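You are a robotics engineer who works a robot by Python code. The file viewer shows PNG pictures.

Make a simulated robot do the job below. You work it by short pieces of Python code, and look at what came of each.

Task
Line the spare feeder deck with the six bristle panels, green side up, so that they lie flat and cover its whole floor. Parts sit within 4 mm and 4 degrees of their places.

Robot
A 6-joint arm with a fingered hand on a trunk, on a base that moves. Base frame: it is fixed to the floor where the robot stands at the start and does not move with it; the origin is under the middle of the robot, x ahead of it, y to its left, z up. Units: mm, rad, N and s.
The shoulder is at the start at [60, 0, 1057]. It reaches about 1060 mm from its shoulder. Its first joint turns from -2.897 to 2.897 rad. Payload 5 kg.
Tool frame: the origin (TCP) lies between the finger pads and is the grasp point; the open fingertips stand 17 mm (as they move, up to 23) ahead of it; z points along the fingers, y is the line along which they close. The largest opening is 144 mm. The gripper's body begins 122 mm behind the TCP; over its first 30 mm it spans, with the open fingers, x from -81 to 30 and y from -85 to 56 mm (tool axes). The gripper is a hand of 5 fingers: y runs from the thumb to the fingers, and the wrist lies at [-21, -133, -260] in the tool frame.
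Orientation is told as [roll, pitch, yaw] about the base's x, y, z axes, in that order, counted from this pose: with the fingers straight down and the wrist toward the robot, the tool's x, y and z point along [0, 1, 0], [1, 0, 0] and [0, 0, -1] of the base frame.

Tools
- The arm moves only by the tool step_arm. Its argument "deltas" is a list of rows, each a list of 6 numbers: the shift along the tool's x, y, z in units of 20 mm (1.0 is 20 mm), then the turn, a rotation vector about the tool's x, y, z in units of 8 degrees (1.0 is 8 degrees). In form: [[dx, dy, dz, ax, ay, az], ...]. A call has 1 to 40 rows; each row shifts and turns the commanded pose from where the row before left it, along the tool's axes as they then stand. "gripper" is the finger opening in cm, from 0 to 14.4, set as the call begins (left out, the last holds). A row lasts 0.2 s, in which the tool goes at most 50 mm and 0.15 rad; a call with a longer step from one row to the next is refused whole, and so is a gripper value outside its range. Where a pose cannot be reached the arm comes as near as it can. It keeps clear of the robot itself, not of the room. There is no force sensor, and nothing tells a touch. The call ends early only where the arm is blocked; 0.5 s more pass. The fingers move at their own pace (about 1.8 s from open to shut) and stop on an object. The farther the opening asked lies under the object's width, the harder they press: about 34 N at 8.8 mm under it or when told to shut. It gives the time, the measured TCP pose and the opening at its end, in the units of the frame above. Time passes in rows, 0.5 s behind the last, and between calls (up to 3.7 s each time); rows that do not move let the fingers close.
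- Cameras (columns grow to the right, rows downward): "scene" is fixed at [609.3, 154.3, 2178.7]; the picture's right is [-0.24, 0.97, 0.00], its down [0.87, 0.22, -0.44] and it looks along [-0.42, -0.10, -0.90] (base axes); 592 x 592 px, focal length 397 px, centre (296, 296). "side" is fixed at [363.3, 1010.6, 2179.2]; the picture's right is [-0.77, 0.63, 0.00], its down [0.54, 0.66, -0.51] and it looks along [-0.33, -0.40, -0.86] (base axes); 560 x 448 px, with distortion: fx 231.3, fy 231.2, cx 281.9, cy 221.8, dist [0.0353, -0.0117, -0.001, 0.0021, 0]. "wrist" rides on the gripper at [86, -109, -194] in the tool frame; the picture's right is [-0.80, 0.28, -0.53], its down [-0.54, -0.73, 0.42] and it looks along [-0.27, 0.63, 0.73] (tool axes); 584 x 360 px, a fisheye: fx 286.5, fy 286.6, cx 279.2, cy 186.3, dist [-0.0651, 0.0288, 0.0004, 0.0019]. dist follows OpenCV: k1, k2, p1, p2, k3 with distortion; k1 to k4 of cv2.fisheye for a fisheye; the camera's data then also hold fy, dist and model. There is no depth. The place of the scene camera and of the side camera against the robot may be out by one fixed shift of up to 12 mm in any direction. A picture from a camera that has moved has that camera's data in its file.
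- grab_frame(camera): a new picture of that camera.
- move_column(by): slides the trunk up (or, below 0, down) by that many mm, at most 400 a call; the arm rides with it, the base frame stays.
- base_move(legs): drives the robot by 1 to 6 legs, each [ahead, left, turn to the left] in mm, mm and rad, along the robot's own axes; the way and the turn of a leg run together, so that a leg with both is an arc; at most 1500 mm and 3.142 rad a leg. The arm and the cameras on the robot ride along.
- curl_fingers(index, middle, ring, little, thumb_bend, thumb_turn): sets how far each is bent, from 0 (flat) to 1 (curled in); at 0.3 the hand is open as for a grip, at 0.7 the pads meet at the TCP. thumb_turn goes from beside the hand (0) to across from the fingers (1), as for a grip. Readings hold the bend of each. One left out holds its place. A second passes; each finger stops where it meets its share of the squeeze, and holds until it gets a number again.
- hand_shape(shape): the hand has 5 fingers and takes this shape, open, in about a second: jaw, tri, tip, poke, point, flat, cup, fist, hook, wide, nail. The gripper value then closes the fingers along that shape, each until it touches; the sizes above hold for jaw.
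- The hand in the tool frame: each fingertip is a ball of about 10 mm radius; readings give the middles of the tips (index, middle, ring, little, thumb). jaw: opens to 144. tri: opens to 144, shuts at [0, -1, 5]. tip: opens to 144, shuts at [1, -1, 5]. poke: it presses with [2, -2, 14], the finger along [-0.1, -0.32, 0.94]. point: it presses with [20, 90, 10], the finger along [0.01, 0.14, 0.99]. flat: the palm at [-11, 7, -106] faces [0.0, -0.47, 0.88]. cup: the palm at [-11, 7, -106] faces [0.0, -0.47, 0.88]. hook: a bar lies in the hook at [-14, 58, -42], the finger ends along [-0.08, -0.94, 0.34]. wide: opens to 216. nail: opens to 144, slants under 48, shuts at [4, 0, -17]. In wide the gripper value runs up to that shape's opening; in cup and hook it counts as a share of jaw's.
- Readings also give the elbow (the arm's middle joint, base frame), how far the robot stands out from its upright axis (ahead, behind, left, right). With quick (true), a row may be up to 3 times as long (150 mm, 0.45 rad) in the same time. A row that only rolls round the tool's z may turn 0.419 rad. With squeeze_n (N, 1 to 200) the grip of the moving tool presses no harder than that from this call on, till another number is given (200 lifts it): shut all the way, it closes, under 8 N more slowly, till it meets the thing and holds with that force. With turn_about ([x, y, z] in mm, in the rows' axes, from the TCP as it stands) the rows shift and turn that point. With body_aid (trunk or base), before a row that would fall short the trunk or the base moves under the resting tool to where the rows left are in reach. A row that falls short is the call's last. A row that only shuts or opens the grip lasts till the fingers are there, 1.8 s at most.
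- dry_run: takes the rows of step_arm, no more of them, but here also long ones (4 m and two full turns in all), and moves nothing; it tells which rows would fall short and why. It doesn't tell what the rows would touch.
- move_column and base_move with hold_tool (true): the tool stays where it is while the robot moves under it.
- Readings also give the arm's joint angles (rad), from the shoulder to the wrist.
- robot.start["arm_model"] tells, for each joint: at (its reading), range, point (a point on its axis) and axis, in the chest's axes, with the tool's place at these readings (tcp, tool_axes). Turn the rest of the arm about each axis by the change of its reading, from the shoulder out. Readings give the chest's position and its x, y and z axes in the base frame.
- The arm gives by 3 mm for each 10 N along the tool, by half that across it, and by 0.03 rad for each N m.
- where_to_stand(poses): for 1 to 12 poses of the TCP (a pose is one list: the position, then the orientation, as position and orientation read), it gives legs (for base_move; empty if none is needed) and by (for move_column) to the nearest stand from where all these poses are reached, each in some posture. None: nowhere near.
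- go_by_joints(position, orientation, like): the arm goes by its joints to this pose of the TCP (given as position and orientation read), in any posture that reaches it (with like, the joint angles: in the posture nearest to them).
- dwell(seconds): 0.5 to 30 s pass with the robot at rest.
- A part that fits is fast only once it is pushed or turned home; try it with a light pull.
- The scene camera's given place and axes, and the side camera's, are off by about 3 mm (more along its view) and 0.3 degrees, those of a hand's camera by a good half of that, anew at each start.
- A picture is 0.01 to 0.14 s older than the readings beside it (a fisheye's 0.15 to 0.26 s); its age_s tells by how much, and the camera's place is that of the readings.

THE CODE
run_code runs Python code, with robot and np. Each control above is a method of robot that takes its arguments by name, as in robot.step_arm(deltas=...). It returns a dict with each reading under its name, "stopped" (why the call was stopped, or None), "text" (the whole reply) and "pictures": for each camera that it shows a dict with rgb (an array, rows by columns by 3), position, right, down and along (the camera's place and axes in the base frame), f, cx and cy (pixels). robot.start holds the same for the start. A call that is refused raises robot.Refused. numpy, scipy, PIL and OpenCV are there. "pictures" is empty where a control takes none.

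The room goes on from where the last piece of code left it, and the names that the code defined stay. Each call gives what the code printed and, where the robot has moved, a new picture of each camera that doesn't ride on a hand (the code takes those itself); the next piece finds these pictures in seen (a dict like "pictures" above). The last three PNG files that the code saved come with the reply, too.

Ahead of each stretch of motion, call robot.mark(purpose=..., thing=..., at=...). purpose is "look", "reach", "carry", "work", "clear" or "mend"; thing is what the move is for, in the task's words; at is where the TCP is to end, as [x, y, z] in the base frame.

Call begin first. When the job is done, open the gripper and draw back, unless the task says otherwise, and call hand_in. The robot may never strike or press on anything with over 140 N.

Request:
begin()

```text
The code runs in /workdir/runs/start0.
clock: 0.0
position: [102.2, -464.0, 1090.9]
orientation: [0.002, 0.003, 0.0]
finger_gap: 143.8
shape: jaw
bend: [0.3, 0.3, 0.3, 0.3, 0.3, 0.97]
fingertips: [[8.6, 81.4, 6.1], [-15.8, 82.2, 5.4], [-38.7, 82.8, 0.0], [-61.1, 78.7, -25.8], [-0.1, -83.0, 2.8]]
joint angles: [1.754, 0.129, 0.0, 1.66, 0.061, 1.817, -2.416]
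elbow: [44.2, -80.6, 1402.5]
trunk travel left (down, up): [-466.0, 124.0]
robot x, y, heading: [-2.3, -1.9, -0.004]
stands out: [319.0, 319.0, 319.0, 554.0]
chest position: [-0.2, -1.1, 1056.6]
chest axes: [[1.0, 0.0, 0.0005], [0.0, 1.0, 0.0008], [-0.0005, -0.0008, 1.0]]
at 0 s; pictures: scene, side
```

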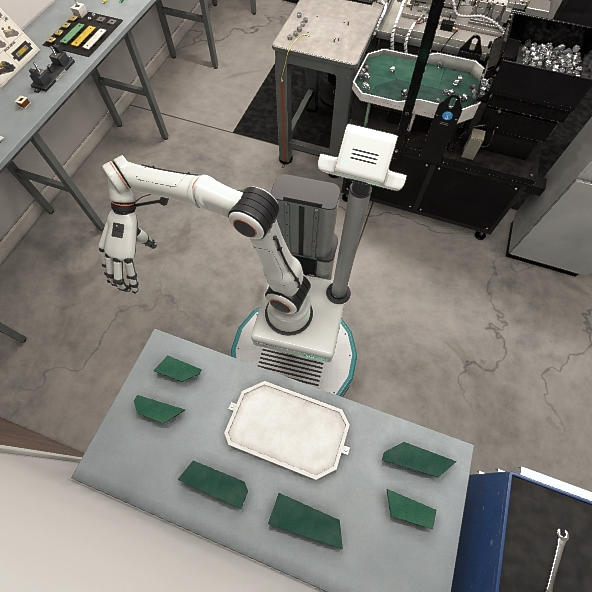

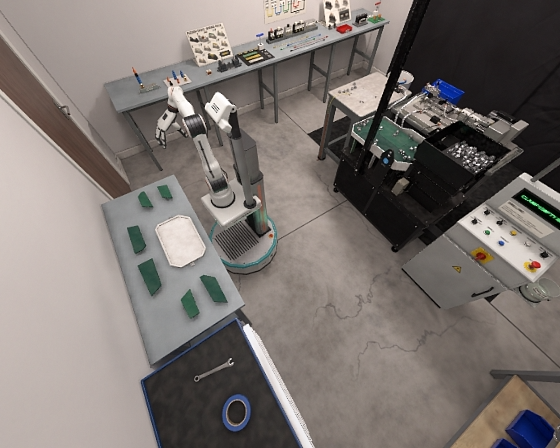

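```python
import numpy as np, cv2, json
from PIL import Image
st=robot.start
print(st.keys())
for k,v in st.items():
    if k not in('pictures','text'): print(k,v)
for c,p in st['pictures'].items():
    print(c,{k:(v if k!='rgb' else v.shape) for k,v in p.items()})
sc=st['pictures']['scene']; sd=st['pictures']['side']
Image.fromarray(sc['rgb'][310:592,60:490]).resize((430*3,282*3),Image.BICUBIC).save('sc.png')
Image.fromarray(sd['rgb'][165:375,90:260]).resize((170*5,210*5),Image.BICUBIC).save('sd.png')
w=robot.grab_frame(camera='wrist')
print(w.keys())
wp=w['pictures']['wrist'] if 'pictures' in w else w
print({k:(v if k!='rgb' else v.shape) for k,v in wp.items()})
Image.fromarray(wp['rgb']).resize((584*2,360*2),Image.BICUBIC).save('w.png')
```

```text
dict_keys(['stopped', 'text', 'clock', 'position', 'orientation', 'finger_gap', 'shape', 'bend', 'fingertips', 'joint angles', 'elbow', 'trunk travel left (down, up)', 'robot x, y, heading', 'stands out', 'chest position', 'chest axes', 'pictures', 'arm_model'])
stopped None
clock 0.0
position [102.2, -464.0, 1090.9]
orientation [0.002, 0.003, 0.0]
finger_gap 143.8
shape jaw
bend [0.3, 0.3, 0.3, 0.3, 0.3, 0.97]
fingertips [[8.6, 81.4, 6.1], [-15.8, 82.2, 5.4], [-38.7, 82.8, 0.0], [-61.1, 78.7, -25.8], [-0.1, -83.0, 2.8]]
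joint angles [1.754, 0.129, 0.0, 1.66, 0.061, 1.817, -2.416]
elbow [44.2, -80.6, 1402.5]
trunk travel left (down, up) [-466.0, 124.0]
robot x, y, heading [-2.3, -1.9, -0.004]
stands out [319.0, 319.0, 319.0, 554.0]
chest position [-0.2, -1.1, 1056.6]
chest axes [[1.0, 0.0, 0.0005], [0.0, 1.0, 0.0008], [-0.0005, -0.0008, 1.0]]
arm_model {'at': [1.75353, 0.12881, 0.0, 1.65998, 0.06126, 1.81776, -2.41554], 'range': [[-2.86234, 2.86234], [-1.46608, 2.05949], [0.0, 0.0], [0.03491, 2.56563], [-2.86234, 2.86234], [-2.86234, 2.86234], [-3.00197, 3.00197]], 'point': [[60.4, 0.7, -171.4], [60.5, 0.9, 0.2], [58.1, -12.4, 105.5], [45.4, -81.7, 346.1], [20.5, -216.0, 356.0], [-29.0, -483.9, 295.9], [12.9, -484.0, 239.9]], 'axis': [[-0.0005, -0.0008, -1.0], [0.9833, -0.1817, -0.0003], [0.0, 0.0, 0.0], [0.9833, -0.1817, -0.0003], [-0.1775, -0.9603, -0.2154], [0.7591, -0.6486, -0.0563], [0.5989, -0.0007, -0.8008]], 'slides': [False, False, False, False, False, False, False], 'tcp': [103.4, -462.8, 35.2], 'tool_axes': [[0.0013, 1.0, 0.0001], [1.0, -0.0013, -0.0036], [-0.0036, 0.0001, -1.0]]}
scene {'position': array([ 609.3,  154.3, 2178.7]), 'right': array([-0.2398,  0.9708,  0.    ]), 'down': array([ 0.8736,  0.2158, -0.4361]), 'along': array([-0.4234, -0.1046, -0.8999]), 'f': 397.4, 'cx': 296.0, 'cy': 296.0, 'age_s': 0.09, 'rgb': (592, 592, 3)}
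wrist {'position': array([  -7.3, -379.3, 1286.7]), 'right': array([ 0.2844, -0.7977,  0.5317]), 'down': array([-0.7272, -0.541 , -0.4224]), 'along': array([ 0.6247, -0.2666, -0.734 ]), 'f': 286.5, 'cx': 279.2, 'cy': 186.3, 'fy': 286.6, 'dist': array([-0.0651,  0.0288,  0.0004,  0.0019]), 'model': 'fisheye', 'age_s': 0.249, 'rgb': (360, 584, 3)}
side {'position': array([ 363.3, 1010.6, 2179.2]), 'right': array([-0.7743,  0.6329,  0.    ]), 'down': array([ 0.5428,  0.6641, -0.5141]), 'along': array([-0.3254, -0.3981, -0.8577]), 'f': 231.3, 'cx': 281.9, 'cy': 221.8, 'fy': 231.2, 'dist': array([ 0.0353, -0.0117, -0.001 ,  0.0021,  0.    ]), 'model': 'radial', 'age_s': 0.098, 'rgb': (448, 560, 3)}
dict_keys(['stopped', 'text', 'taken', 'pictures'])
{'position': array([  -7.3, -379.3, 1286.7]), 'right': array([ 0.2844, -0.7977,  0.5317]), 'down': array([-0.7272, -0.541 , -0.4224]), 'along': array([ 0.6247, -0.2666, -0.734 ]), 'f': 286.5, 'cx': 279.2, 'cy': 186.3, 'fy': 286.6, 'dist': array([-0.0651,  0.0288,  0.0004,  0.0019]), 'model': 'fisheye', 'age_s': 0.249, 'rgb': (360, 584, 3)}
at 0 s; pictures: sc.png, sd.png, w.png
```

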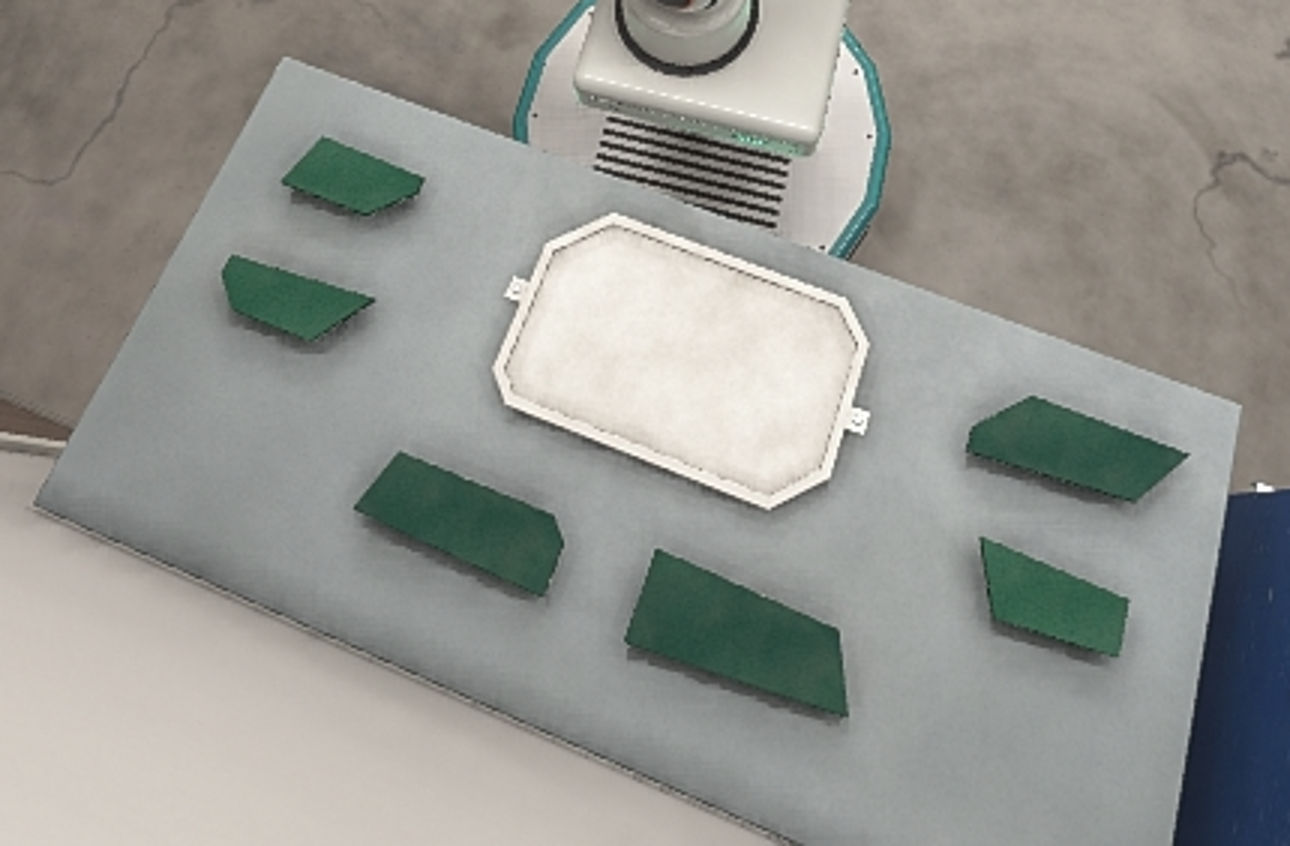

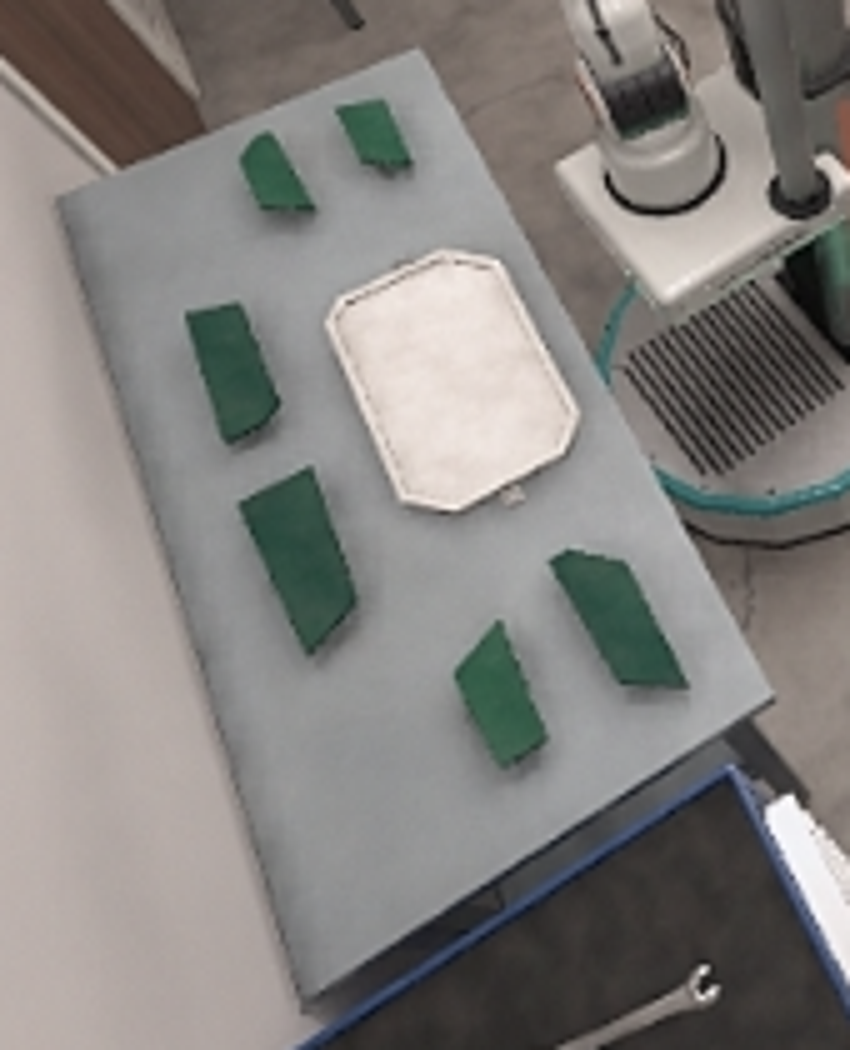

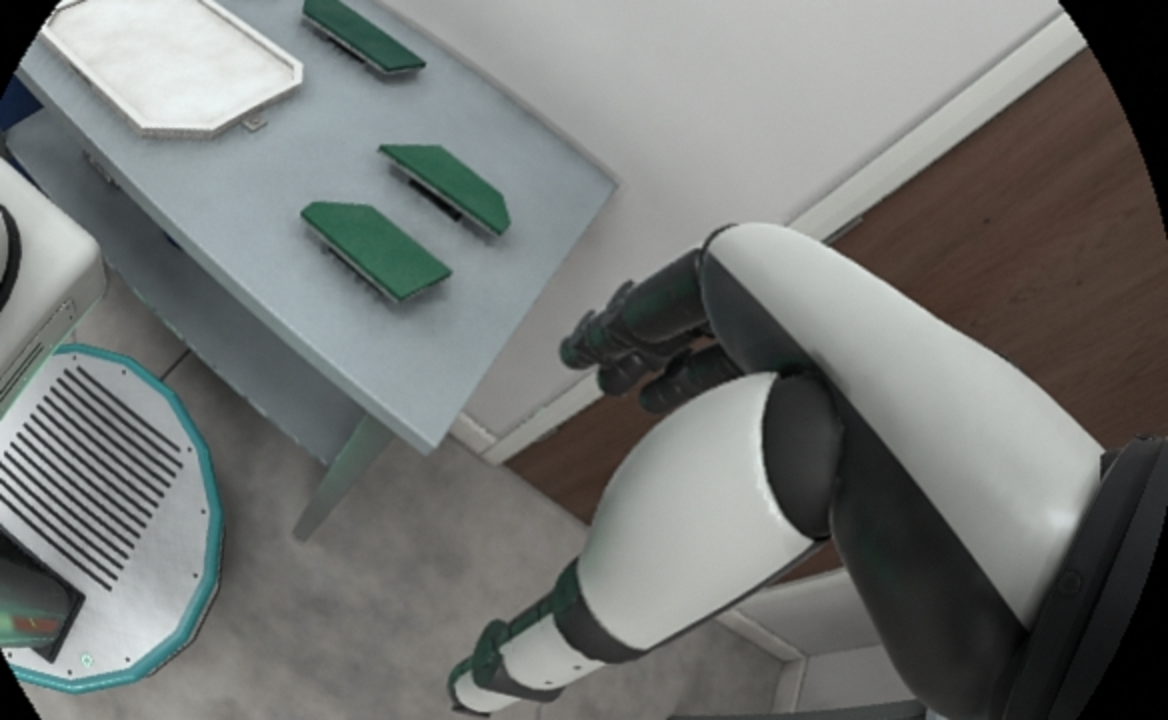

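```python
import time
def grab(c,n=1):
    ps=[robot.grab_frame(camera=c)['pictures'][c] for _ in range(n)]
    p=dict(ps[-1]); p['img']=np.mean([q['rgb'].astype(np.float32) for q in ps],axis=0); 
    p['diff']=float(np.std(ps[0]['rgb'].astype(float)-ps[-1]['rgb'].astype(float)))
    return p
def Rc(p): return np.array([p['right'],p['down'],p['along']],float)
def orth(R):
    u,s,vt=np.linalg.svd(R); return u@vt
def proj(p,X):
    X=np.atleast_2d(np.asarray(X,float)); Y=(X-p['position'])@orth(Rc(p)).T
    m=p.get('model'); fx=p['f']; fy=p.get('fy',fx)
    if m=='fisheye':
        r=np.hypot(Y[:,0],Y[:,1]); th=np.arctan2(r,Y[:,2]); k=p['dist']
        td=th*(1+k[0]*th**2+k[1]*th**4+k[2]*th**6+k[3]*th**8)
        x=Y[:,0]/np.maximum(r,1e-9)*td; y=Y[:,1]/np.maximum(r,1e-9)*td
    else:
        x=Y[:,0]/Y[:,2]; y=Y[:,1]/Y[:,2]
        if m=='radial':
            k1,k2,p1,p2,k3=p['dist']; r2=x*x+y*y; c=1+k1*r2+k2*r2**2+k3*r2**3
            x,y=x*c+2*p1*x*y+p2*(r2+2*x*x), y*c+p1*(r2+2*y*y)+2*p2*x*y
    return np.c_[fx*x+p['cx'],fy*y+p['cy']]
def ray(p,uv):
    uv=np.atleast_2d(np.asarray(uv,float)); fx=p['f']; fy=p.get('fy',fx); m=p.get('model')
    x=(uv[:,0]-p['cx'])/fx; y=(uv[:,1]-p['cy'])/fy
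    if m=='fisheye':
        td=np.hypot(x,y); th=td.copy(); k=p['dist']
        for _ in range(20): th=td/(1+k[0]*th**2+k[1]*th**4+k[2]*th**6+k[3]*th**8)
        d=np.c_[np.sin(th)*x/np.maximum(td,1e-9),np.sin(th)*y/np.maximum(td,1e-9),np.cos(th)]
    else:
        if m=='radial':
            k1,k2,p1,p2,k3=p['dist']; x0,y0=x.copy(),y.copy()
            for _ in range(30):
                r2=x*x+y*y; c=1+k1*r2+k2*r2**2+k3*r2**3
                x,y=(x0-2*p1*x*y-p2*(r2+2*x*x))/c,(y0-p1*(r2+2*y*y)-2*p2*x*y)/c
        d=np.c_[x,y,np.ones_like(x)]; d/=np.linalg.norm(d,axis=1)[:,None]
    return d@orth(Rc(p))
def onz(p,uv,z):
    d=ray(p,uv); t=(z-p['position'][2])/d[:,2]; return p['position']+d*t[:,None]
def tri(obs):
    A=np.zeros((3,3)); b=np.zeros(3)
    for p,uv in obs:
        d=ray(p,uv)[0]; M=np.eye(3)-np.outer(d,d); A+=M; b+=M@p['position']
    X=np.linalg.solve(A,b)
    return X,[np.round(proj(p,X)[0]-uv,1) for p,uv in obs]
S0=grab('scene',12); D0=grab('side',12); W0=grab('wrist',12)
print(S0['diff'],D0['diff'],W0['diff'])
def s_(x,y): return np.array([60+(x+.5)/3-.5,310+(y+.5)/3-.5])
def d_(x,y): return np.array([90+(x+.5)/5-.5,165+(y+.5)/5-.5])
def w_(x,y): return np.array([(x+.5)/2-.5,(y+.5)/2-.5])
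for n,a,b,c in [('tabl near right',(284,57),(417,47),(432,447)),('tabl far right',(34,503),(57,200),(620,184)),('tab near left',(1241,406),(774,698),None),
   ('A1',(323,137),(385,99),(399,298)),('A2',(281,182),(336,106),(453,271)),('B tip',(376,299),(316,210),(378,148)),('C',(354,508),(186,313),(427,64)),
   ('D',(848,716),(311,654),None),('E',(1190,454),(688,688),None),('F',(980,537),(499,620),None),
   ('deck1',(614,212),(497,259),(141,129)),('deck2',(493,370),(326,322),(302,63)),('deck3',(770,509),(405,505),None)]:
    o=[(S0,s_(*a)),(D0,d_(*b))]
    X,r=tri(o); print(n,X.round(1),r)
    if c: 
        X,r=tri(o+[(W0,w_(*c))]); print('    ',X.round(1),r)
        X,r=tri([o[0],(W0,w_(*c))]); print('    ',X.round(1),r)
Image.fromarray(W0['img'][0:170,0:280].clip(0,255).astype(np.uint8)).resize((280*5,170*5),Image.BICUBIC).save('w.png')
```

```text
1.0770712726681309 1.0826761936565195 7.657901443738526
tabl near right [ 231.  -462.1  845.8] [array([0. , 0.2]), array([ 0.1, -0.1])]
     [ 227.4 -462.3  839.6] [array([ 0.9, -0.1]), array([0.8, 0.2]), array([ 4.5, -1.4])]
     [ 225.7 -462.2  834.1] [array([1.6, 0. ]), array([2.9, 0.3])]
tabl far right [ 746.2 -527.2  830.8] [array([-0. ,  0.3]), array([ 0.1, -0.1])]
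     [ 744.5 -517.5  845.8] [array([0.6, 0.4]), array([-0.7, -0.6]), array([-1.1,  0.6])]
     [ 743.6 -518.1  850.1] [array([-0.2, -0. ]), array([-0.1, -0. ])]
tab near left [353.9 669.9 839.8] [array([0., 0.]), array([ 0., -0.])]
A1 [ 316.  -370.7  869.7] [array([ 0. , -0.4]), array([-0.1,  0.1])]
     [ 315.3 -364.7  874. ] [array([ 1.4, -0.5]), array([0.1, 0.2]), array([ 3. , -0.1])]
     [ 316.  -364.4  871.8] [array([ 1.6, -0.1]), array([2.7, 0.2])]
A2 [ 376.7 -393.7  877.5] [array([ 0. , -0.6]), array([-0.2,  0.2])]
     [ 375.9 -391.2  877.8] [array([ 0.8, -0.7]), array([0.1, 0.4]), array([ 2. , -0.2])]
     [ 377.4 -390.9  874.6] [array([ 1., -0.]), array([1.6, 0.2])]
B tip [ 472.4 -247.   870.6] [array([-0.,  0.]), array([ 0., -0.])]
     [ 470.9 -242.3  873.4] [array([ 1.3, -0.2]), array([0.3, 0.1]), array([ 2.5, -0.2])]
     [ 470.5 -242.   872.3] [array([ 1.5, -0.3]), array([2.1, 0.2])]
C [ 667.8 -195.3  872.6] [array([ 0. , -0.5]), array([-0.2,  0.1])]
     [ 666.5 -190.7  877.8] [array([ 1.2, -0.6]), array([-0.2,  0.1]), array([1.1, 0.2])]
     [ 667.4 -190.6  877.4] [array([ 1.1, -0.2]), array([1.2, 0.1])]
D [722.3 315.7 869.5] [array([-0.1, -0.9]), array([-0.3,  0.3])]
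E [419.7 609.9 871.8] [array([0.1, 0.3]), array([ 0.1, -0.1])]
F [544.7 413.7 871.5] [array([-0. , -0.2]), array([-0.1,  0.1])]
deck1 [319.8 -25.9 864.7] [array([0. , 0.1]), array([ 0., -0.])]
     [316.2 -22.7 865. ] [array([ 1.2, -0.7]), array([ 0.7, -0. ]), array([ 3.9, -1.1])]
     [314.3 -21.6 862.9] [array([ 1.7, -1.1]), array([ 2.9, -0.1])]
deck2 [ 524.  -102.8  841.5] [array([0.1, 5.2]), array([ 1.7, -1.9])]
     [522.4 -84.7 873.4] [array([4.1, 5. ]), array([ 0.8, -2.6]), array([2.3, 1.6])]
     [508.5 -92.7 888.6] [array([ 2.3, -0.8]), array([2.9, 0.2])]
deck3 [569.5 208.1 848.7] [array([-0. , -0.1]), array([-0.1,  0.1])]
at 0 s; pictures: w.png
```

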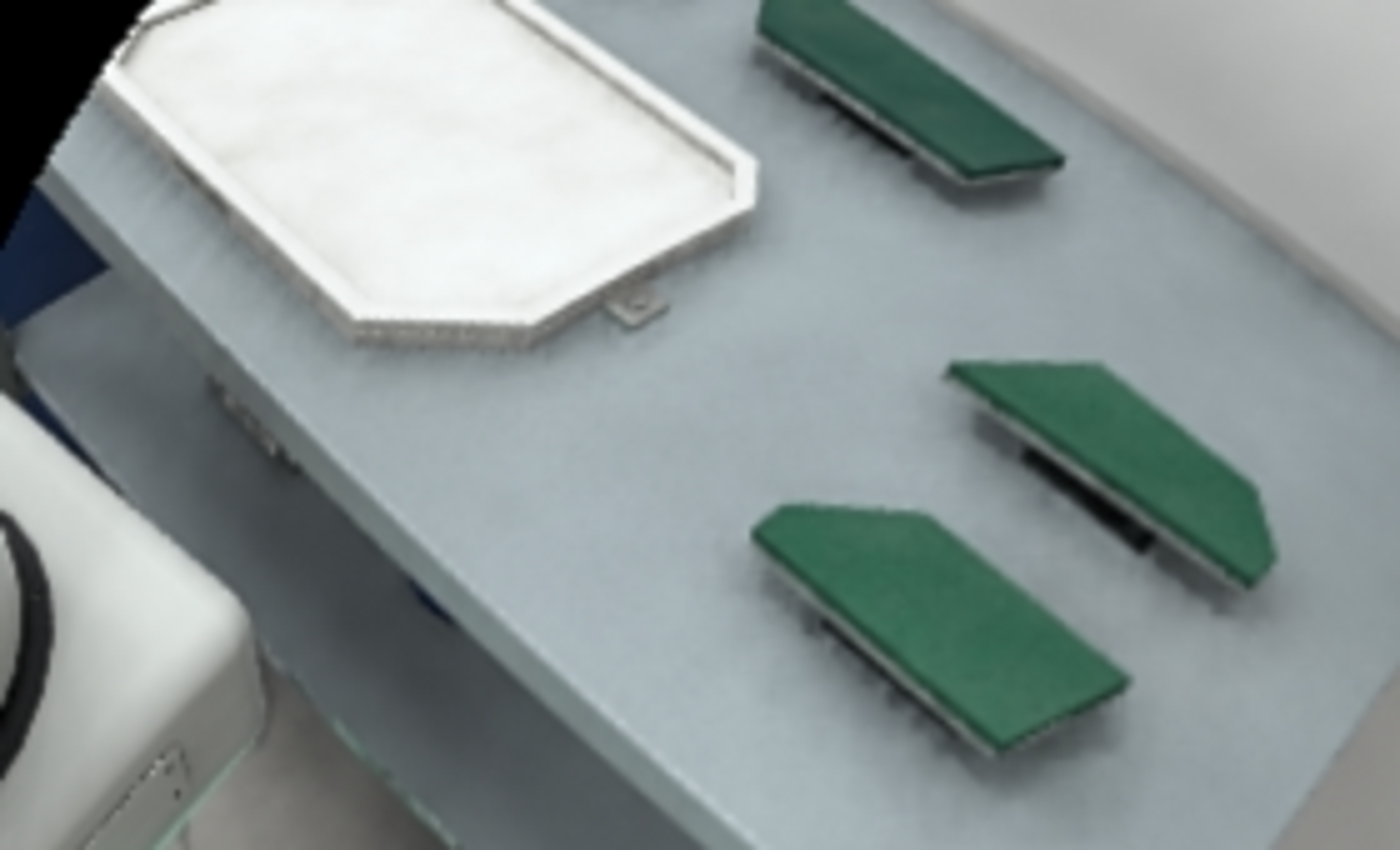

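```python
def rect(p,z,x0,x1,y0,y1,s=1.0,interp=cv2.INTER_CUBIC):
    # top view: rows = x decreasing (far at top), cols = y decreasing (robot's left at left)
    xs=np.arange(x1,x0,-1/s); ys=np.arange(y1,y0,-1/s)
    Y,X=np.meshgrid(ys,xs); P=np.c_[X.ravel(),Y.ravel(),np.full(X.size,z)]
    uv=proj(p,P).astype(np.float32).reshape(X.shape+(2,))
    img=p['img'] if 'img' in p else p['rgb'].astype(np.float32)
    return cv2.remap(img,uv[...,0],uv[...,1],interp)
def sv(a,n): Image.fromarray(np.clip(a,0,255).astype(np.uint8)).save(n)
R=rect(S0,873,230,800,-500,680,1.3); sv(R,'top.png')
R2=rect(D0,873,230,800,-500,680,1.3); sv(R2,'top2.png')
sv(cv2.resize(S0['img'][372:486,218:358],None,fx=9,fy=9,interpolation=cv2.INTER_CUBIC),'deck.png')
```

```text
at 0 s; pictures: top.png, top2.png, deck.png
```

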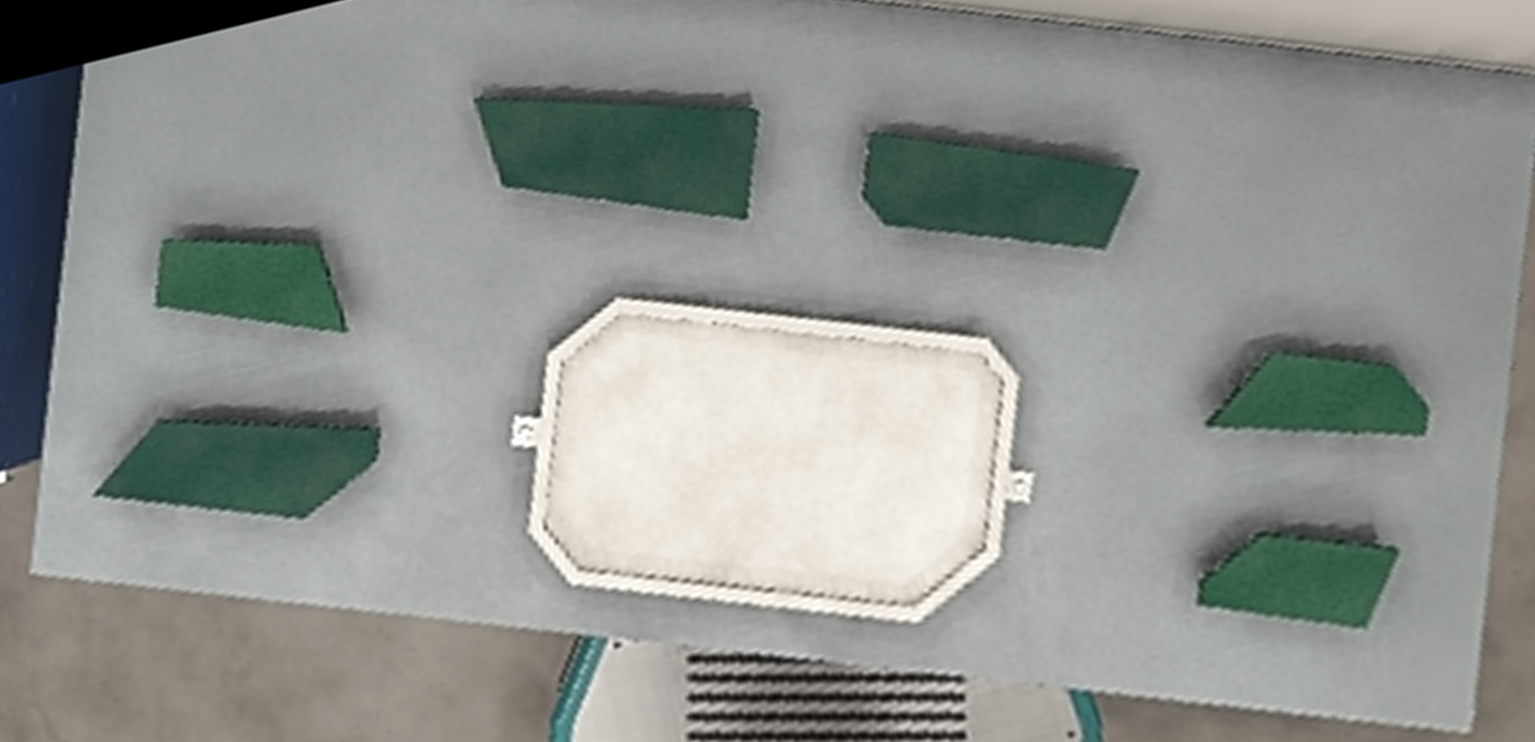

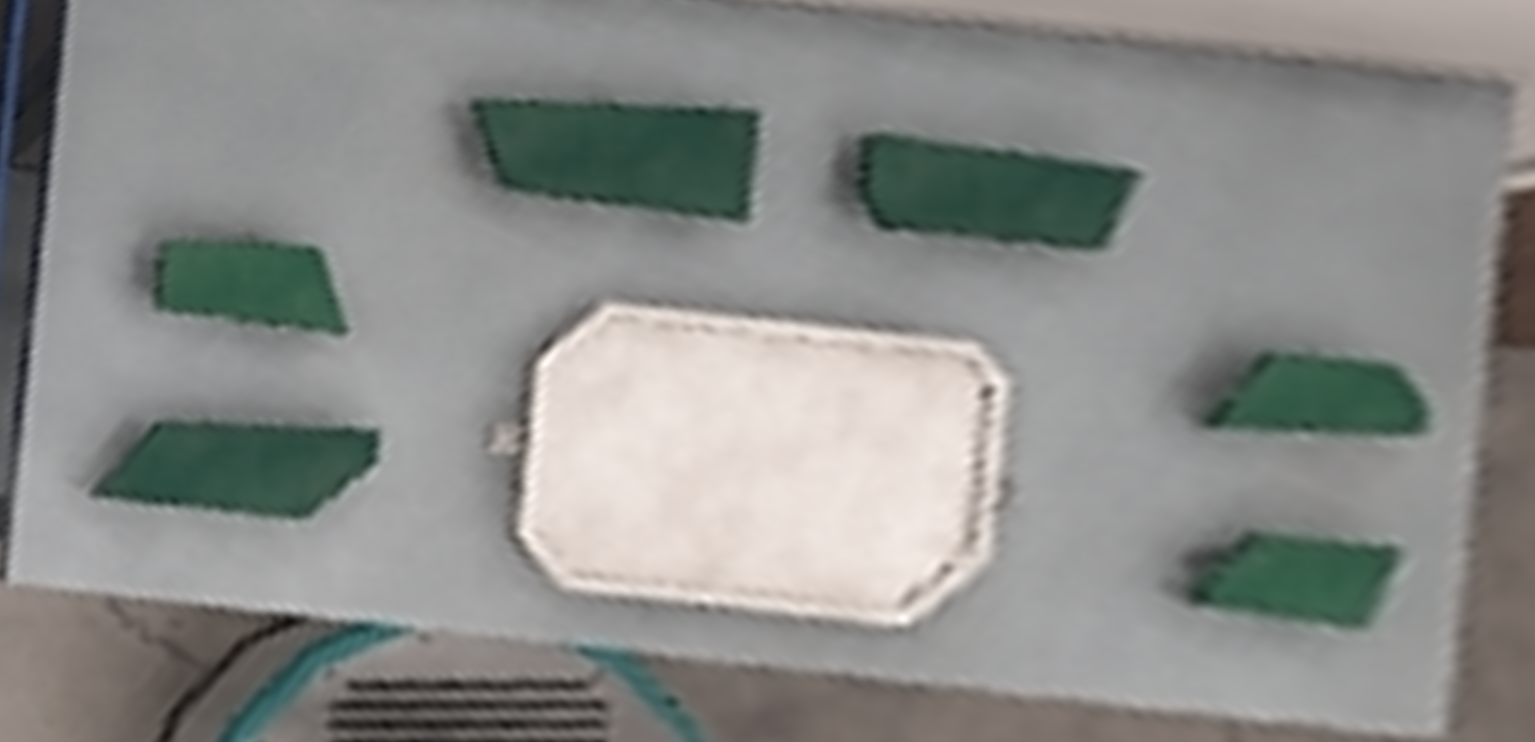

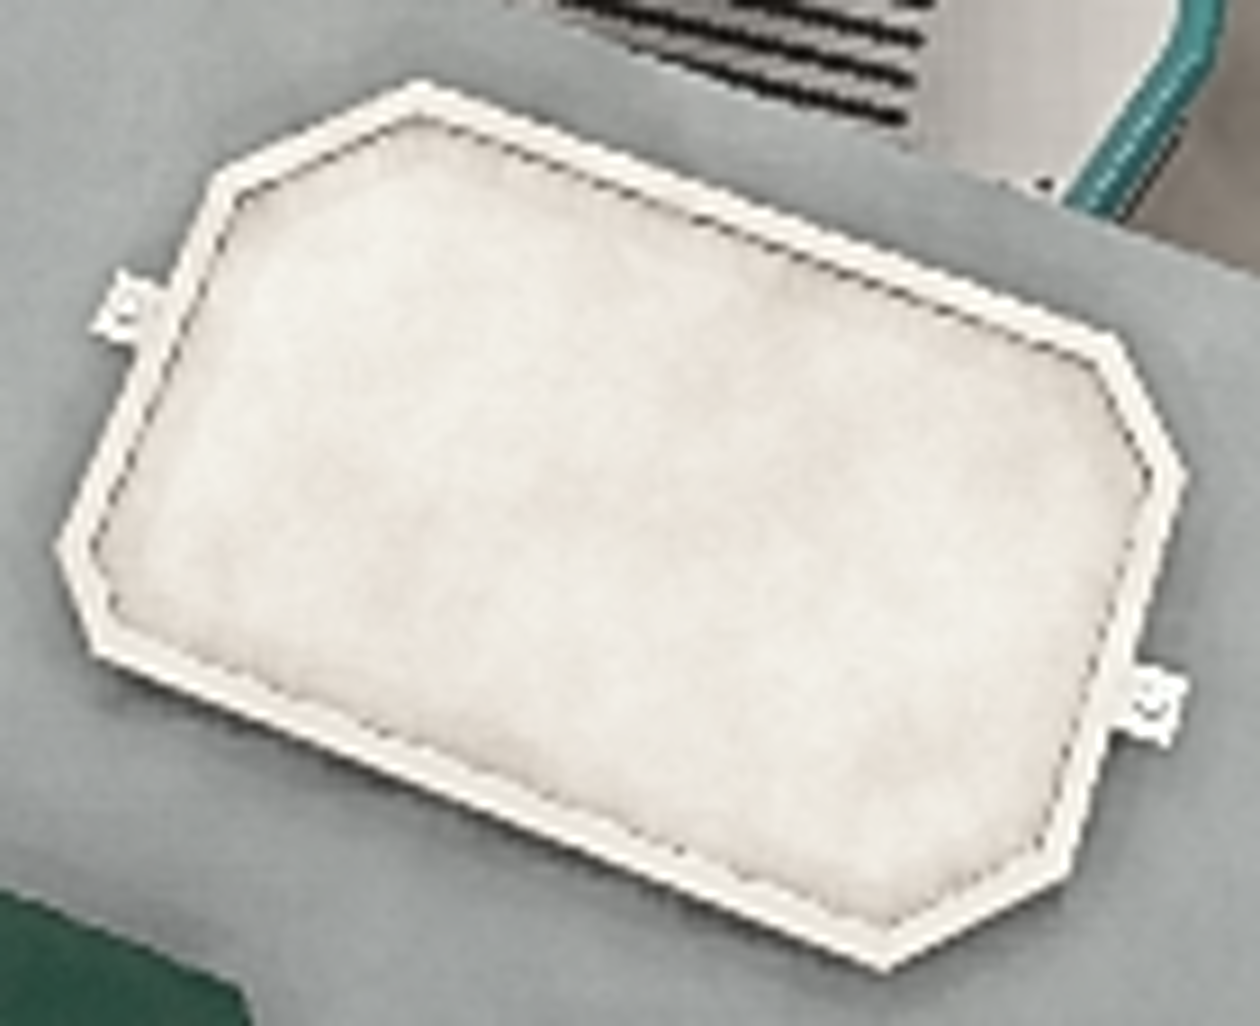

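```python
from scipy.ndimage import map_coordinates
from scipy.optimize import least_squares
def tv(c,r): return np.array([800-r/1.3,680-c/1.3])
init={'D':[(475,97),(759,109),(747,219),(503,186)],
'C':[(871,131),(1139,170),(1106,249),(885,225),(863,196)],
'F':[(163,239),(319,245),(347,331),(156,305)],
'E':[(160,420),(380,427),(377,459),(304,518),(93,495)],
'B':[(1272,352),(1392,364),(1428,409),(1426,436),(1205,426)],
'A':[(1256,533),(1399,548),(1367,629),(1198,603),(1202,577)]}
init={k:np.array([tv(*q) for q in v]) for k,v in init.items()}
def area(P): return 0.5*np.sum(P[:,0]*np.roll(P[:,1],-1)-np.roll(P[:,0],-1)*P[:,1])
def cent(P):
    c=P[:,0]*np.roll(P[:,1],-1)-np.roll(P[:,0],-1)*P[:,1]
    return ((P+np.roll(P,-1,0))*c[:,None]).sum(0)/(3*c.sum())
for k in init:
    if area(init[k])<0: init[k]=init[k][::-1]
def samp(p,ch,XY,z):
    uv=proj(p,np.c_[XY,np.broadcast_to(z,len(XY))]); return map_coordinates(ch,[uv[:,1],uv[:,0]],order=1,mode='nearest')
def greenness(p):
    I=p['img'] if 'img' in p else p['rgb'].astype(np.float32)
    return I[...,1]-0.5*(I[...,0]+I[...,2])
def isect(l1,l2):
    return np.linalg.solve(np.array([l1[0],l2[0]]),np.array([l1[1],l2[1]]))
def fitpoly(p,ch,P,z,w=8,mode='half',it=3,trim=5):
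    for _ in range(it):
        L=[]
        for a,b in zip(P,np.roll(P,-1,0)):
            d=b-a; l=np.linalg.norm(d); d/=l; n=np.array([d[1],-d[0]])
            ts=np.arange(trim,l-trim,1.0); ss=np.arange(-w,w+.01,.25); off=[]
            for t in ts:
                v=samp(p,ch,a+d*t+ss[:,None]*n,z)
                if mode=='half':
                    i0=v[:8].mean(); i1=v[-8:].mean(); u=(v-i1)/(i0-i1)
                    j=np.argmax(u<0.5); j=max(j,1)
                    off.append(ss[j-1]+.25*(u[j-1]-.5)/(u[j-1]-u[j]+1e-9))
                elif mode=='min':
                    u=np.maximum(np.percentile(v,45)-v,0); off.append((u*ss).sum()/(u.sum()+1e-9))
            off=np.array(off); c=np.polyfit(ts,off,1)
            a2=a+n*c[1]; b2=a+d*l+n*(c[1]+c[0]*l); d2=(b2-a2)/np.linalg.norm(b2-a2); n2=np.array([d2[1],-d2[0]]); L.append((n2,n2@a2))
        P=np.array([isect(L[i-1],L[i]) for i in range(len(L))])
    return P
def desc(k,P):
    e=np.roll(P,-1,0)-P
    print(k,'area',round(area(P)),'c',cent(P).round(1)); print('  ',P.round(1).tolist()); print('   len',np.linalg.norm(e,axis=1).round(1),'ang',np.degrees(np.arctan2(e[:,1],e[:,0])).round(1))
G=greenness(S0); pan={}
for k in init:
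    pan[k]=fitpoly(S0,G,init[k],873); desc(k,pan[k])
def k_(x,y): return np.array([218+(x+.5)/9-.5,372+(y+.5)/9-.5])
out0=onz(S0,[k_(*q) for q in [(418,78),(1115,335),(1188,472),(1066,878),(885,974),(95,655),(55,547),(215,178)]],858)[:,:2]
in0=onz(S0,[k_(*q) for q in [(428,119),(1097,366),(1152,476),(1040,850),(888,926),(118,617),(93,548),(237,206)]],858)[:,:2]
if area(out0)<0: out0=out0[::-1]; in0=in0[::-1]
Rch=S0['img'][...,0]
dout=fitpoly(S0,Rch,out0,858,w=6); desc('out',dout)
din=fitpoly(S0,S0['img'].mean(2),in0,858,w=5,mode='min'); desc('in',din)
print(sum(area(v) for v in pan.values()))
dout2=fitpoly(D0,D0['img'][...,0],out0,858,w=12); desc('out side',dout2)
```

```text
D area 15295 c [683.1 198.6]
   [[657.6, 293.2], [631.3, 106.8], [716.1, 96.8], [724.9, 315.5]]
   len [188.2  85.4 219.   70.9] ang [ -98.    -6.8   87.7 -161.6]
C area 12995 c [652.6 -84.4]
   [[648.6, 15.7], [627.4, -1.2], [609.0, -169.6], [669.4, -196.4], [698.5, 10.2]]
   len [ 27.2 169.4  66.1 208.6  50.2] ang [-141.4  -96.2  -23.9   82.   173.7]
F area 7767 c [583.2 488.6]
   [[565.2, 560.3], [544.4, 413.6], [611.5, 435.8], [616.3, 555.7]]
   len [148.1  70.7 120.   51.3] ang [-98.1  18.3  87.7 174.9]
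E area 11596 c [441.6 493.4]
   [[419.8, 608.5], [401.9, 446.2], [445.0, 392.2], [469.9, 389.2], [476.6, 557.7]]
   len [163.3  69.2  25.1 168.6  76.2] ang [-96.3 -51.4  -6.7  87.7 138.2]
B area 7653 c [ 494.  -338.9]
   [[472.2, -246.7], [465.9, -416.0], [486.3, -417.9], [518.8, -392.5], [529.5, -299.0]]
   len [169.3  20.5  41.3  94.1  77.5] ang [-92.1  -5.5  37.9  83.5 137.6]
A area 7634 c [ 354.  -321.4]
   [[352.4, -243.9], [335.1, -243.5], [316.9, -370.1], [377.6, -396.0], [389.4, -289.2]]
   len [ 17.3 128.   65.9 107.4  58.5] ang [178.7 -98.2 -23.1  83.7 129.2]
out area 78507 c [445.   85.2]
   [[368.3, -90.1], [508.7, -106.3], [539.1, -81.8], [570.7, 205.5], [526.9, 260.3], [389.0, 275.0], [348.2, 242.2], [318.3, -27.5]]
   len [141.3  39.1 289.   70.1 138.7  52.4 271.4  80.1] ang [  -6.6   38.8   83.7  128.7  173.9 -141.2  -96.3  -51.4]
in area 65060 c [444.5  85.2]
   [[376.7, -79.0], [503.5, -93.0], [526.1, -76.1], [556.8, 203.2], [517.4, 249.1], [392.3, 261.4], [360.0, 234.6], [331.5, -24.1]]
   len [127.5  28.2 281.   60.5 125.7  41.9 260.3  71.2] ang [  -6.3   36.7   83.7  130.7  174.4 -140.4  -96.3  -50.5]
62939.095393850024
out side area 78734 c [444.4  82.2]
   [[369.0, -94.8], [509.5, -108.5], [538.8, -85.4], [570.1, 203.7], [525.5, 257.9], [388.6, 272.7], [347.3, 238.5], [317.7, -31.1]]
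   len [141.2  37.3 290.7  70.2 137.7  53.6 271.3  81.7] ang [  -5.6   38.3   83.8  129.4  173.8 -140.3  -96.3  -51.2]
at 0 s; pictures: none, as the robot has not moved
```

```python
from scipy.spatial.transform import Rotation as Rot
am=st['arm_model']; q0=np.array(am['at']); JP=np.array(am['point']); JA=np.array(am['axis']); JR=np.array(am['range'])
R0=np.array([[0,1,0],[1,0,0],[0,0,-1.]]).T
def Rrpy(o): return Rot.from_euler('xyz',o).as_matrix()@R0
def rpy(R): return Rot.from_matrix(R@R0.T).as_euler('xyz')
chest=np.array(st['chest position'])
def fk(q,ch=None,pts=False):
    ch=chest if ch is None else ch
    R=np.eye(3); t=np.zeros(3); P=[]
    for i in range(7):
        P.append(R@JP[i]+t+ch)
        if i==2: continue
        Ri=Rot.from_rotvec(JA[i]/np.linalg.norm(JA[i])*(q[i]-q0[i])).as_matrix()
        t=t+R@(JP[i]-Ri@JP[i]); R=R@Ri
    p=R@np.array(am['tcp'])+t+ch; Rt=R@orth(np.array(am['tool_axes']).T)
    return (p,Rt,np.array(P)) if pts else (p,Rt)
idx=[0,1,3,4,5,6]
def ik(p,R,qs,ch=None,bounds=True):
    def f(x):
        q=np.zeros(7); q[idx]=x; a,b=fk(q,ch)
        return np.r_[a-p,200*Rot.from_matrix(b@R.T).as_rotvec()]
    x0=np.array(qs)[idx]
    if bounds: r=least_squares(f,np.clip(x0,JR[idx,0]+1e-3,JR[idx,1]-1e-3),bounds=(JR[idx,0],JR[idx,1]))
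    else: r=least_squares(f,x0)
    q=np.zeros(7); q[idx]=r.x; return q,np.linalg.norm(r.fun)
def track(way,q,n=12,ch=None,show=True):
    out=[]
    for (p0,y0),(p1,y1) in zip(way[:-1],way[1:]):
        qs=[]
        for s in np.linspace(0,1,n+1)[1:]:
            q,e=ik(np.array(p0)*(1-s)+np.array(p1)*s,Rrpy([0,0,np.radians(y0*(1-s)+y1*s)]),q,ch,bounds=False); qs.append(np.r_[q,e])
        qs=np.array(qs); out.append(q)
        if show: print(p1,y1,q.round(2),'err',qs[:,7].max().round(1),'lim' if ((qs[:,:7]<JR[:,0]-1e-6)|(qs[:,:7]>JR[:,1]+1e-6)).any() else '')
    return out
s0=([102,-464,1091],0)
for sg in (1,-1):
    print('sign',sg)
    track([s0,([354,-321,885],-6),([520,185,865],-6),([652,-84,885],-6),([510,-10,900],-6+sg*180),([494,-339,885],-6+sg*180),([583,488,885],-6+sg*180),([440,-30,865],-6),([441,493,885],-6),([370,0,865],-6),([683,198,885],-6),([450,150,865],-6+sg*180)],q0)
```

```text
sign 1
[354, -321, 885] -6 [ 1.12  0.03  0.    2.34  0.79  0.77 -1.99] err 0.0 
[520, 185, 865] -6 [-0.5   0.08  0.    2.33 -1.25  0.45  1.49] err 0.0 lim
[652, -84, 885] -6 [ 0.2   0.27  0.    2.02  0.21  0.24 -0.4 ] err 0.0 
[510, -10, 900] 174 [ 0.    0.54  0.    1.58 -0.63  2.05 -3.74] err 0.0 lim
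[494, -339, 885] 174 [ 0.53  0.76  0.    1.26 -0.99  2.13 -4.26] err 0.0 lim
[583, 488, 885] 174 [-0.64  1.33  0.    0.21 -0.49  2.47 -3.26] err 36.1 lim
[440, -30, 865] -6 [ 0.15 -0.25  0.    2.68  0.36  0.09 -0.44] err 2.0 lim
[441, 493, 885] -6 [-1.1   0.46  0.    1.75 -1.1   1.01  1.47] err 0.0 lim
[370, 0, 865] -6 [ 0.04 -0.54  0.    2.87 -0.28  0.19  0.23] err 0.0 lim
[683, 198, 885] -6 [-0.37  0.41  0.    1.82 -0.86  0.49  0.96] err 0.0 lim
[450, 150, 865] 174 [-0.29  0.49  0.    1.75 -0.34  1.82 -3.41] err 0.0 lim
sign -1
[354, -321, 885] -6 [ 1.12  0.03  0.    2.34  0.79  0.77 -1.99] err 0.0 
[520, 185, 865] -6 [-0.5   0.08  0.    2.33 -1.25  0.45  1.49] err 0.0 lim
[652, -84, 885] -6 [ 0.2   0.27  0.    2.02  0.21  0.24 -0.4 ] err 0.0 
[510, -10, 900] -186 [ 0.    0.54  0.    1.58 -0.63  2.05  2.54] err 0.0 
[494, -339, 885] -186 [ 0.53  0.76  0.    1.26 -0.99  2.13  2.02] err 0.0 
[583, 488, 885] -186 [-0.64  1.33  0.    0.21 -0.49  2.47  3.02] err 36.1 lim
[440, -30, 865] -6 [ 0.15 -0.25  0.    2.68  0.36  0.09 -0.44] err 24.8 lim
[441, 493, 885] -6 [-1.1   0.46  0.    1.75 -1.1   1.01  1.47] err 0.0 lim
[370, 0, 865] -6 [ 0.04 -0.54  0.    2.87 -0.28  0.19  0.23] err 0.0 lim
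[683, 198, 885] -6 [-0.37  0.41  0.    1.82 -0.86  0.49  0.96] err 0.0 lim
[450, 150, 865] -186 [-0.29  0.49  0.    1.75 -0.34  1.82  2.88] err 0.0
at 0 s; pictures: none, as the robot has not moved
```

```python
# fast numeric IK
def ikf(p,R,q,ch,it=30):
    q=np.array(q,float)
    for _ in range(it):
        Rm=np.eye(3); t=np.zeros(3); Ps=[]; As=[]
        for i in idx:
            a=JA[i]/np.linalg.norm(JA[i]); Ps.append(Rm@JP[i]+t+ch); As.append(Rm@a)
            Ri=cv2.Rodrigues(a*(q[i]-q0[i]))[0]; t=t+Rm@(JP[i]-Ri@JP[i]); Rm=Rm@Ri
        pp=Rm@np.array(am['tcp'])+t+ch; Rt=Rm@TA
        e=np.r_[p-pp,200*cv2.Rodrigues(R@Rt.T)[0].ravel()]
        if np.linalg.norm(e)<0.05: break
        J=np.array([np.r_[np.cross(a,pp-b),200*a] for a,b in zip(As,Ps)]).T
        d=np.linalg.solve(J.T@J+25*np.eye(6),J.T@e); d*=min(1,0.3/np.abs(d).max()); q[idx]+=d
    return q,np.linalg.norm(e)
TA=orth(np.array(am['tool_axes']).T)
poses0={'A':(354,-321),'B':(494,-339),'C':(652,-84),'D':(683,198),'E':(441,493),'F':(583,488),'pA':(520,185),'pE':(372,20),'pF':(435,-25),'pB':(385,195)}
poses180={'pC':(505,10),'pD':(452,150),'pF':(435,-25),'pB':(385,195),'B':(494,-339),'F':(583,488)}
for dx,dy,dz in [(0,0,0),(0,0,-100),(0,0,-200),(0,0,-280),(-100,0,0),(-100,0,-100),(-100,0,-180),(-180,0,0),(-180,0,-100),(-180,60,-100),(-250,60,0)]:
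    ch=chest+np.array([dx,dy,dz]); print('stand',dx,dy,dz)
    s=''
    for k,v in poses0.items():
        a=np.arctan2(v[1]-dy,v[0]-133-60-dx)
        q,e=ikf(np.r_[v,878],Rrpy([0,0,-.11]),[-a,0.2,0,2,-a,0.9,a],ch,60); s+=f" {k}:{q[3]:.2f},{q[5]:.2f},{q[6]:.1f}"+('!' if e>1 else '')
    print(s); s=''
    for k,v in poses180.items():
        a=np.arctan2(v[1]-dy,v[0]+133-60-dx)
        q,e=ikf(np.r_[v,878],Rrpy([0,0,np.pi-.11]),[-a,0.6,0,1.5,-.6,2.1,2.6],ch,60); s+=f" {k}:{q[3]:.2f},{q[5]:.2f},{q[6]:.2f}"+('!' if e>1 else '')
    print('   180',s)
```

```text
stand 0 0 0
 A:2.34,0.75,-2.0 B:2.06,0.61,-1.7 C:2.03,0.22,-0.4 D:1.83,0.48,1.0 E:1.75,1.01,1.5 F:1.45,0.95,1.2 pA:2.32,0.47,1.4 pE:2.85,0.29,0.5 pF:2.68,0.14,-0.2 pB:2.61,0.66,1.6
   180  pC:1.62,1.97,2.61 pD:1.74,1.86,2.87 pF:1.88,1.84,2.62 pB:1.91,1.75,3.00 B:1.26,2.12,2.04 F:-0.00,2.65,3.03!
stand 0 0 -100
 A:2.24,0.96,-1.7 B:1.96,0.80,-1.4 C:1.94,0.49,-0.3 D:1.74,0.69,0.7 E:1.66,1.19,1.2 F:1.36,1.13,1.0 pA:2.22,0.69,0.9 pE:2.69,0.71,0.1 pF:2.55,0.55,-0.2 pB:2.49,0.92,1.1
   180  pC:1.53,2.29,2.44 pD:1.65,2.16,2.75 pF:1.79,2.17,2.45 pB:1.82,2.05,2.91 B:1.16,2.44,1.78 F:0.18,3.67,1.86!
stand 0 0 -200
 A:2.07,1.20,-1.6 B:1.81,1.03,-1.3 C:1.78,0.77,-0.3 D:1.58,0.93,0.4 E:1.50,1.41,1.0 F:1.18,1.35,0.8 pA:2.05,0.95,0.6 pE:2.46,1.02,-0.0 pF:2.35,0.88,-0.3 pB:2.30,1.19,0.8
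   180  pC:1.36,2.78,2.08 pD:1.48,2.57,2.53 pF:1.63,2.60,2.15 pB:1.66,2.42,2.75 B:0.96,3.28,0.94! F:0.02,2.80,3.13!
stand 0 0 -280
 A:1.89,1.40,-1.5 B:1.63,1.23,-1.2 C:1.60,1.00,-0.4 D:1.40,1.14,0.3 E:1.31,1.60,0.8 F:0.95,1.57,0.6 pA:1.87,1.16,0.4 pE:2.25,1.24,-0.1 pF:2.15,1.11,-0.3 pB:2.10,1.39,0.6
   180  pC:1.17,3.29,1.60! pD:1.30,3.30,1.90! pF:1.45,3.25,1.56! pB:1.48,2.90,2.41 B:0.72,2.98,1.16! F:-0.03,2.85,3.16!
stand -100 0 0
 A:2.18,0.62,-1.8 B:1.82,0.56,-1.4 C:1.68,0.35,-0.2 D:1.46,0.58,0.7 E:1.55,0.96,1.3 F:1.11,1.00,1.0 pA:2.04,0.44,1.2 pE:2.59,0.17,0.8 pF:2.41,0.12,0.1 pB:2.39,0.52,1.5
   180  pC:1.15,2.26,2.45 pD:1.33,2.10,2.74 pF:1.49,2.05,2.52 pB:1.56,1.94,2.89 B:0.63,2.65,1.66 F:0.48,4.20,1.28!
stand -100 0 -100
 A:2.09,0.81,-1.5 B:1.73,0.76,-1.2 C:1.59,0.59,-0.2 D:1.36,0.78,0.5 E:1.45,1.14,1.1 F:0.99,1.19,0.8 pA:1.95,0.65,0.8 pE:2.47,0.52,0.2 pF:2.30,0.46,-0.1 pB:2.29,0.74,1.0
   180  pC:1.03,2.65,2.18 pD:1.23,2.42,2.58 pF:1.40,2.37,2.33 pB:1.46,2.23,2.78 B:0.51,2.95,1.33! F:0.18,2.46,3.18!
stand -100 0 -180
 A:1.96,1.00,-1.4 B:1.60,0.94,-1.1 C:1.46,0.80,-0.3 D:1.22,0.98,0.3 E:1.32,1.31,0.9 F:0.81,1.39,0.6 pA:1.83,0.85,0.5 pE:2.32,0.78,0.0 pF:2.17,0.71,-0.2 pB:2.15,0.94,0.7
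   180  pC:0.88,3.29,1.59! pD:1.08,2.87,2.24 pF:1.26,2.78,2.01 pB:1.33,2.55,2.60 B:0.41,3.22,1.03! F:0.03,2.65,3.18!
stand -180 0 0
 A:2.01,0.55,-1.6 B:1.57,0.58,-1.2 C:1.34,0.50,-0.2 D:1.06,0.73,0.5 E:1.32,0.97,1.1 F:0.65,1.15,0.7 pA:1.79,0.47,0.9 pE:2.36,0.17,0.7 pF:2.17,0.17,0.1 pB:2.19,0.47,1.3
   180  pC:0.47,3.14,1.72! pD:0.85,2.44,2.53 pF:1.09,2.31,2.37 pB:1.20,2.16,2.77 B:0.22,3.67,0.63! F:-0.04,3.87,1.39!
stand -180 0 -100
 A:1.92,0.75,-1.3 B:1.48,0.78,-1.0 C:1.24,0.73,-0.2 D:0.93,0.95,0.3 E:1.22,1.15,0.9 F:0.34,1.44,0.5 pA:1.70,0.68,0.6 pE:2.26,0.47,0.2 pF:2.07,0.46,-0.0 pB:2.09,0.67,0.9
   180  pC:0.41,3.24,1.65! pD:0.71,3.14,1.95! pF:0.97,2.73,2.05 pB:1.09,2.49,2.59 B:0.36,3.26,1.06! F:0.15,2.41,3.21!
stand -180 60 -100
 A:1.77,0.83,-1.4 B:1.32,0.88,-1.1 C:1.18,0.77,-0.4 D:1.03,0.88,0.2 E:1.43,1.03,1.0 F:0.84,1.17,0.6 pA:1.76,0.61,0.5 pE:2.25,0.46,-0.2 pF:2.05,0.48,-0.3 pB:2.16,0.59,0.7
   180  pC:0.41,3.24,1.55! pD:0.79,2.96,2.03 pF:0.94,2.78,1.92 pB:1.18,2.46,2.52 B:0.06,2.74,1.77! F:0.16,2.45,3.12!
stand -250 60 0
 A:1.68,0.63,-1.4 B:1.13,0.76,-1.1 C:0.86,0.75,-0.4 D:0.59,0.93,0.2 E:1.29,0.88,1.0 F:0.21,1.29,0.4 pA:1.59,0.47,0.6 pE:2.14,0.18,-0.0 pF:1.92,0.26,-0.3 pB:2.05,0.37,1.0
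   180  pC:0.40,2.44,2.43! pD:0.30,2.98,2.00! pF:0.44,3.04,1.67! pB:0.85,2.45,2.51 B:0.30,2.33,2.15! F:-0.07,3.90,1.30!
at 0 s; pictures: none, as the robot has not moved
```

```python
def show(r,keys=('stopped','clock','position','orientation','finger_gap','fingertips','joint angles','chest position')):
    for k in keys: print(k,r.get(k))
robot.mark(purpose='reach',thing='bristle panel (far-left corner piece)',at=[354,-321,935])
r=robot.move_column(by=-150); show(r)
W1=grab('wrist',8); W1['r']=r
r=robot.hand_shape(shape='tri'); show(r); print(r['bend'])
last=r
W1b=grab('wrist',4)
sv(cv2.resize(W1['img'],None,fx=2.5,fy=2.5,interpolation=cv2.INTER_CUBIC),'w.png')
sv(cv2.resize(W1b['img'],None,fx=1.5,fy=1.5,interpolation=cv2.INTER_CUBIC),'w2.png')
```

```text
stopped None
clock 2.4
position [102.8, -464.7, 942.3]
orientation [0.002, 0.001, 0.0]
finger_gap 143.8
fingertips [[8.6, 81.4, 6.1], [-15.8, 82.2, 5.4], [-38.7, 82.8, 0.0], [-61.1, 78.7, -25.8], [-0.1, -83.0, 2.8]]
joint angles [1.754, 0.129, 0.0, 1.66, 0.061, 1.819, -2.417]
chest position [-0.9, -0.3, 907.6]
stopped None
clock 3.3
position [103.2, -464.4, 941.8]
orientation [0.002, 0.001, 0.0]
finger_gap 142.1
fingertips [[12.2, 81.0, 5.3], [-11.6, 81.9, 5.6], [-36.0, -10.7, -72.4], [-52.5, -14.2, -79.5], [-0.1, -83.0, 2.8]]
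joint angles [1.754, 0.131, 0.0, 1.66, 0.063, 1.817, -2.416]
chest position [-0.9, -0.3, 907.6]
[0.31, 0.3, 0.92, 0.93, 0.31, 0.97]
at 3 s; pictures: scene, side, w.png, w2.png
```

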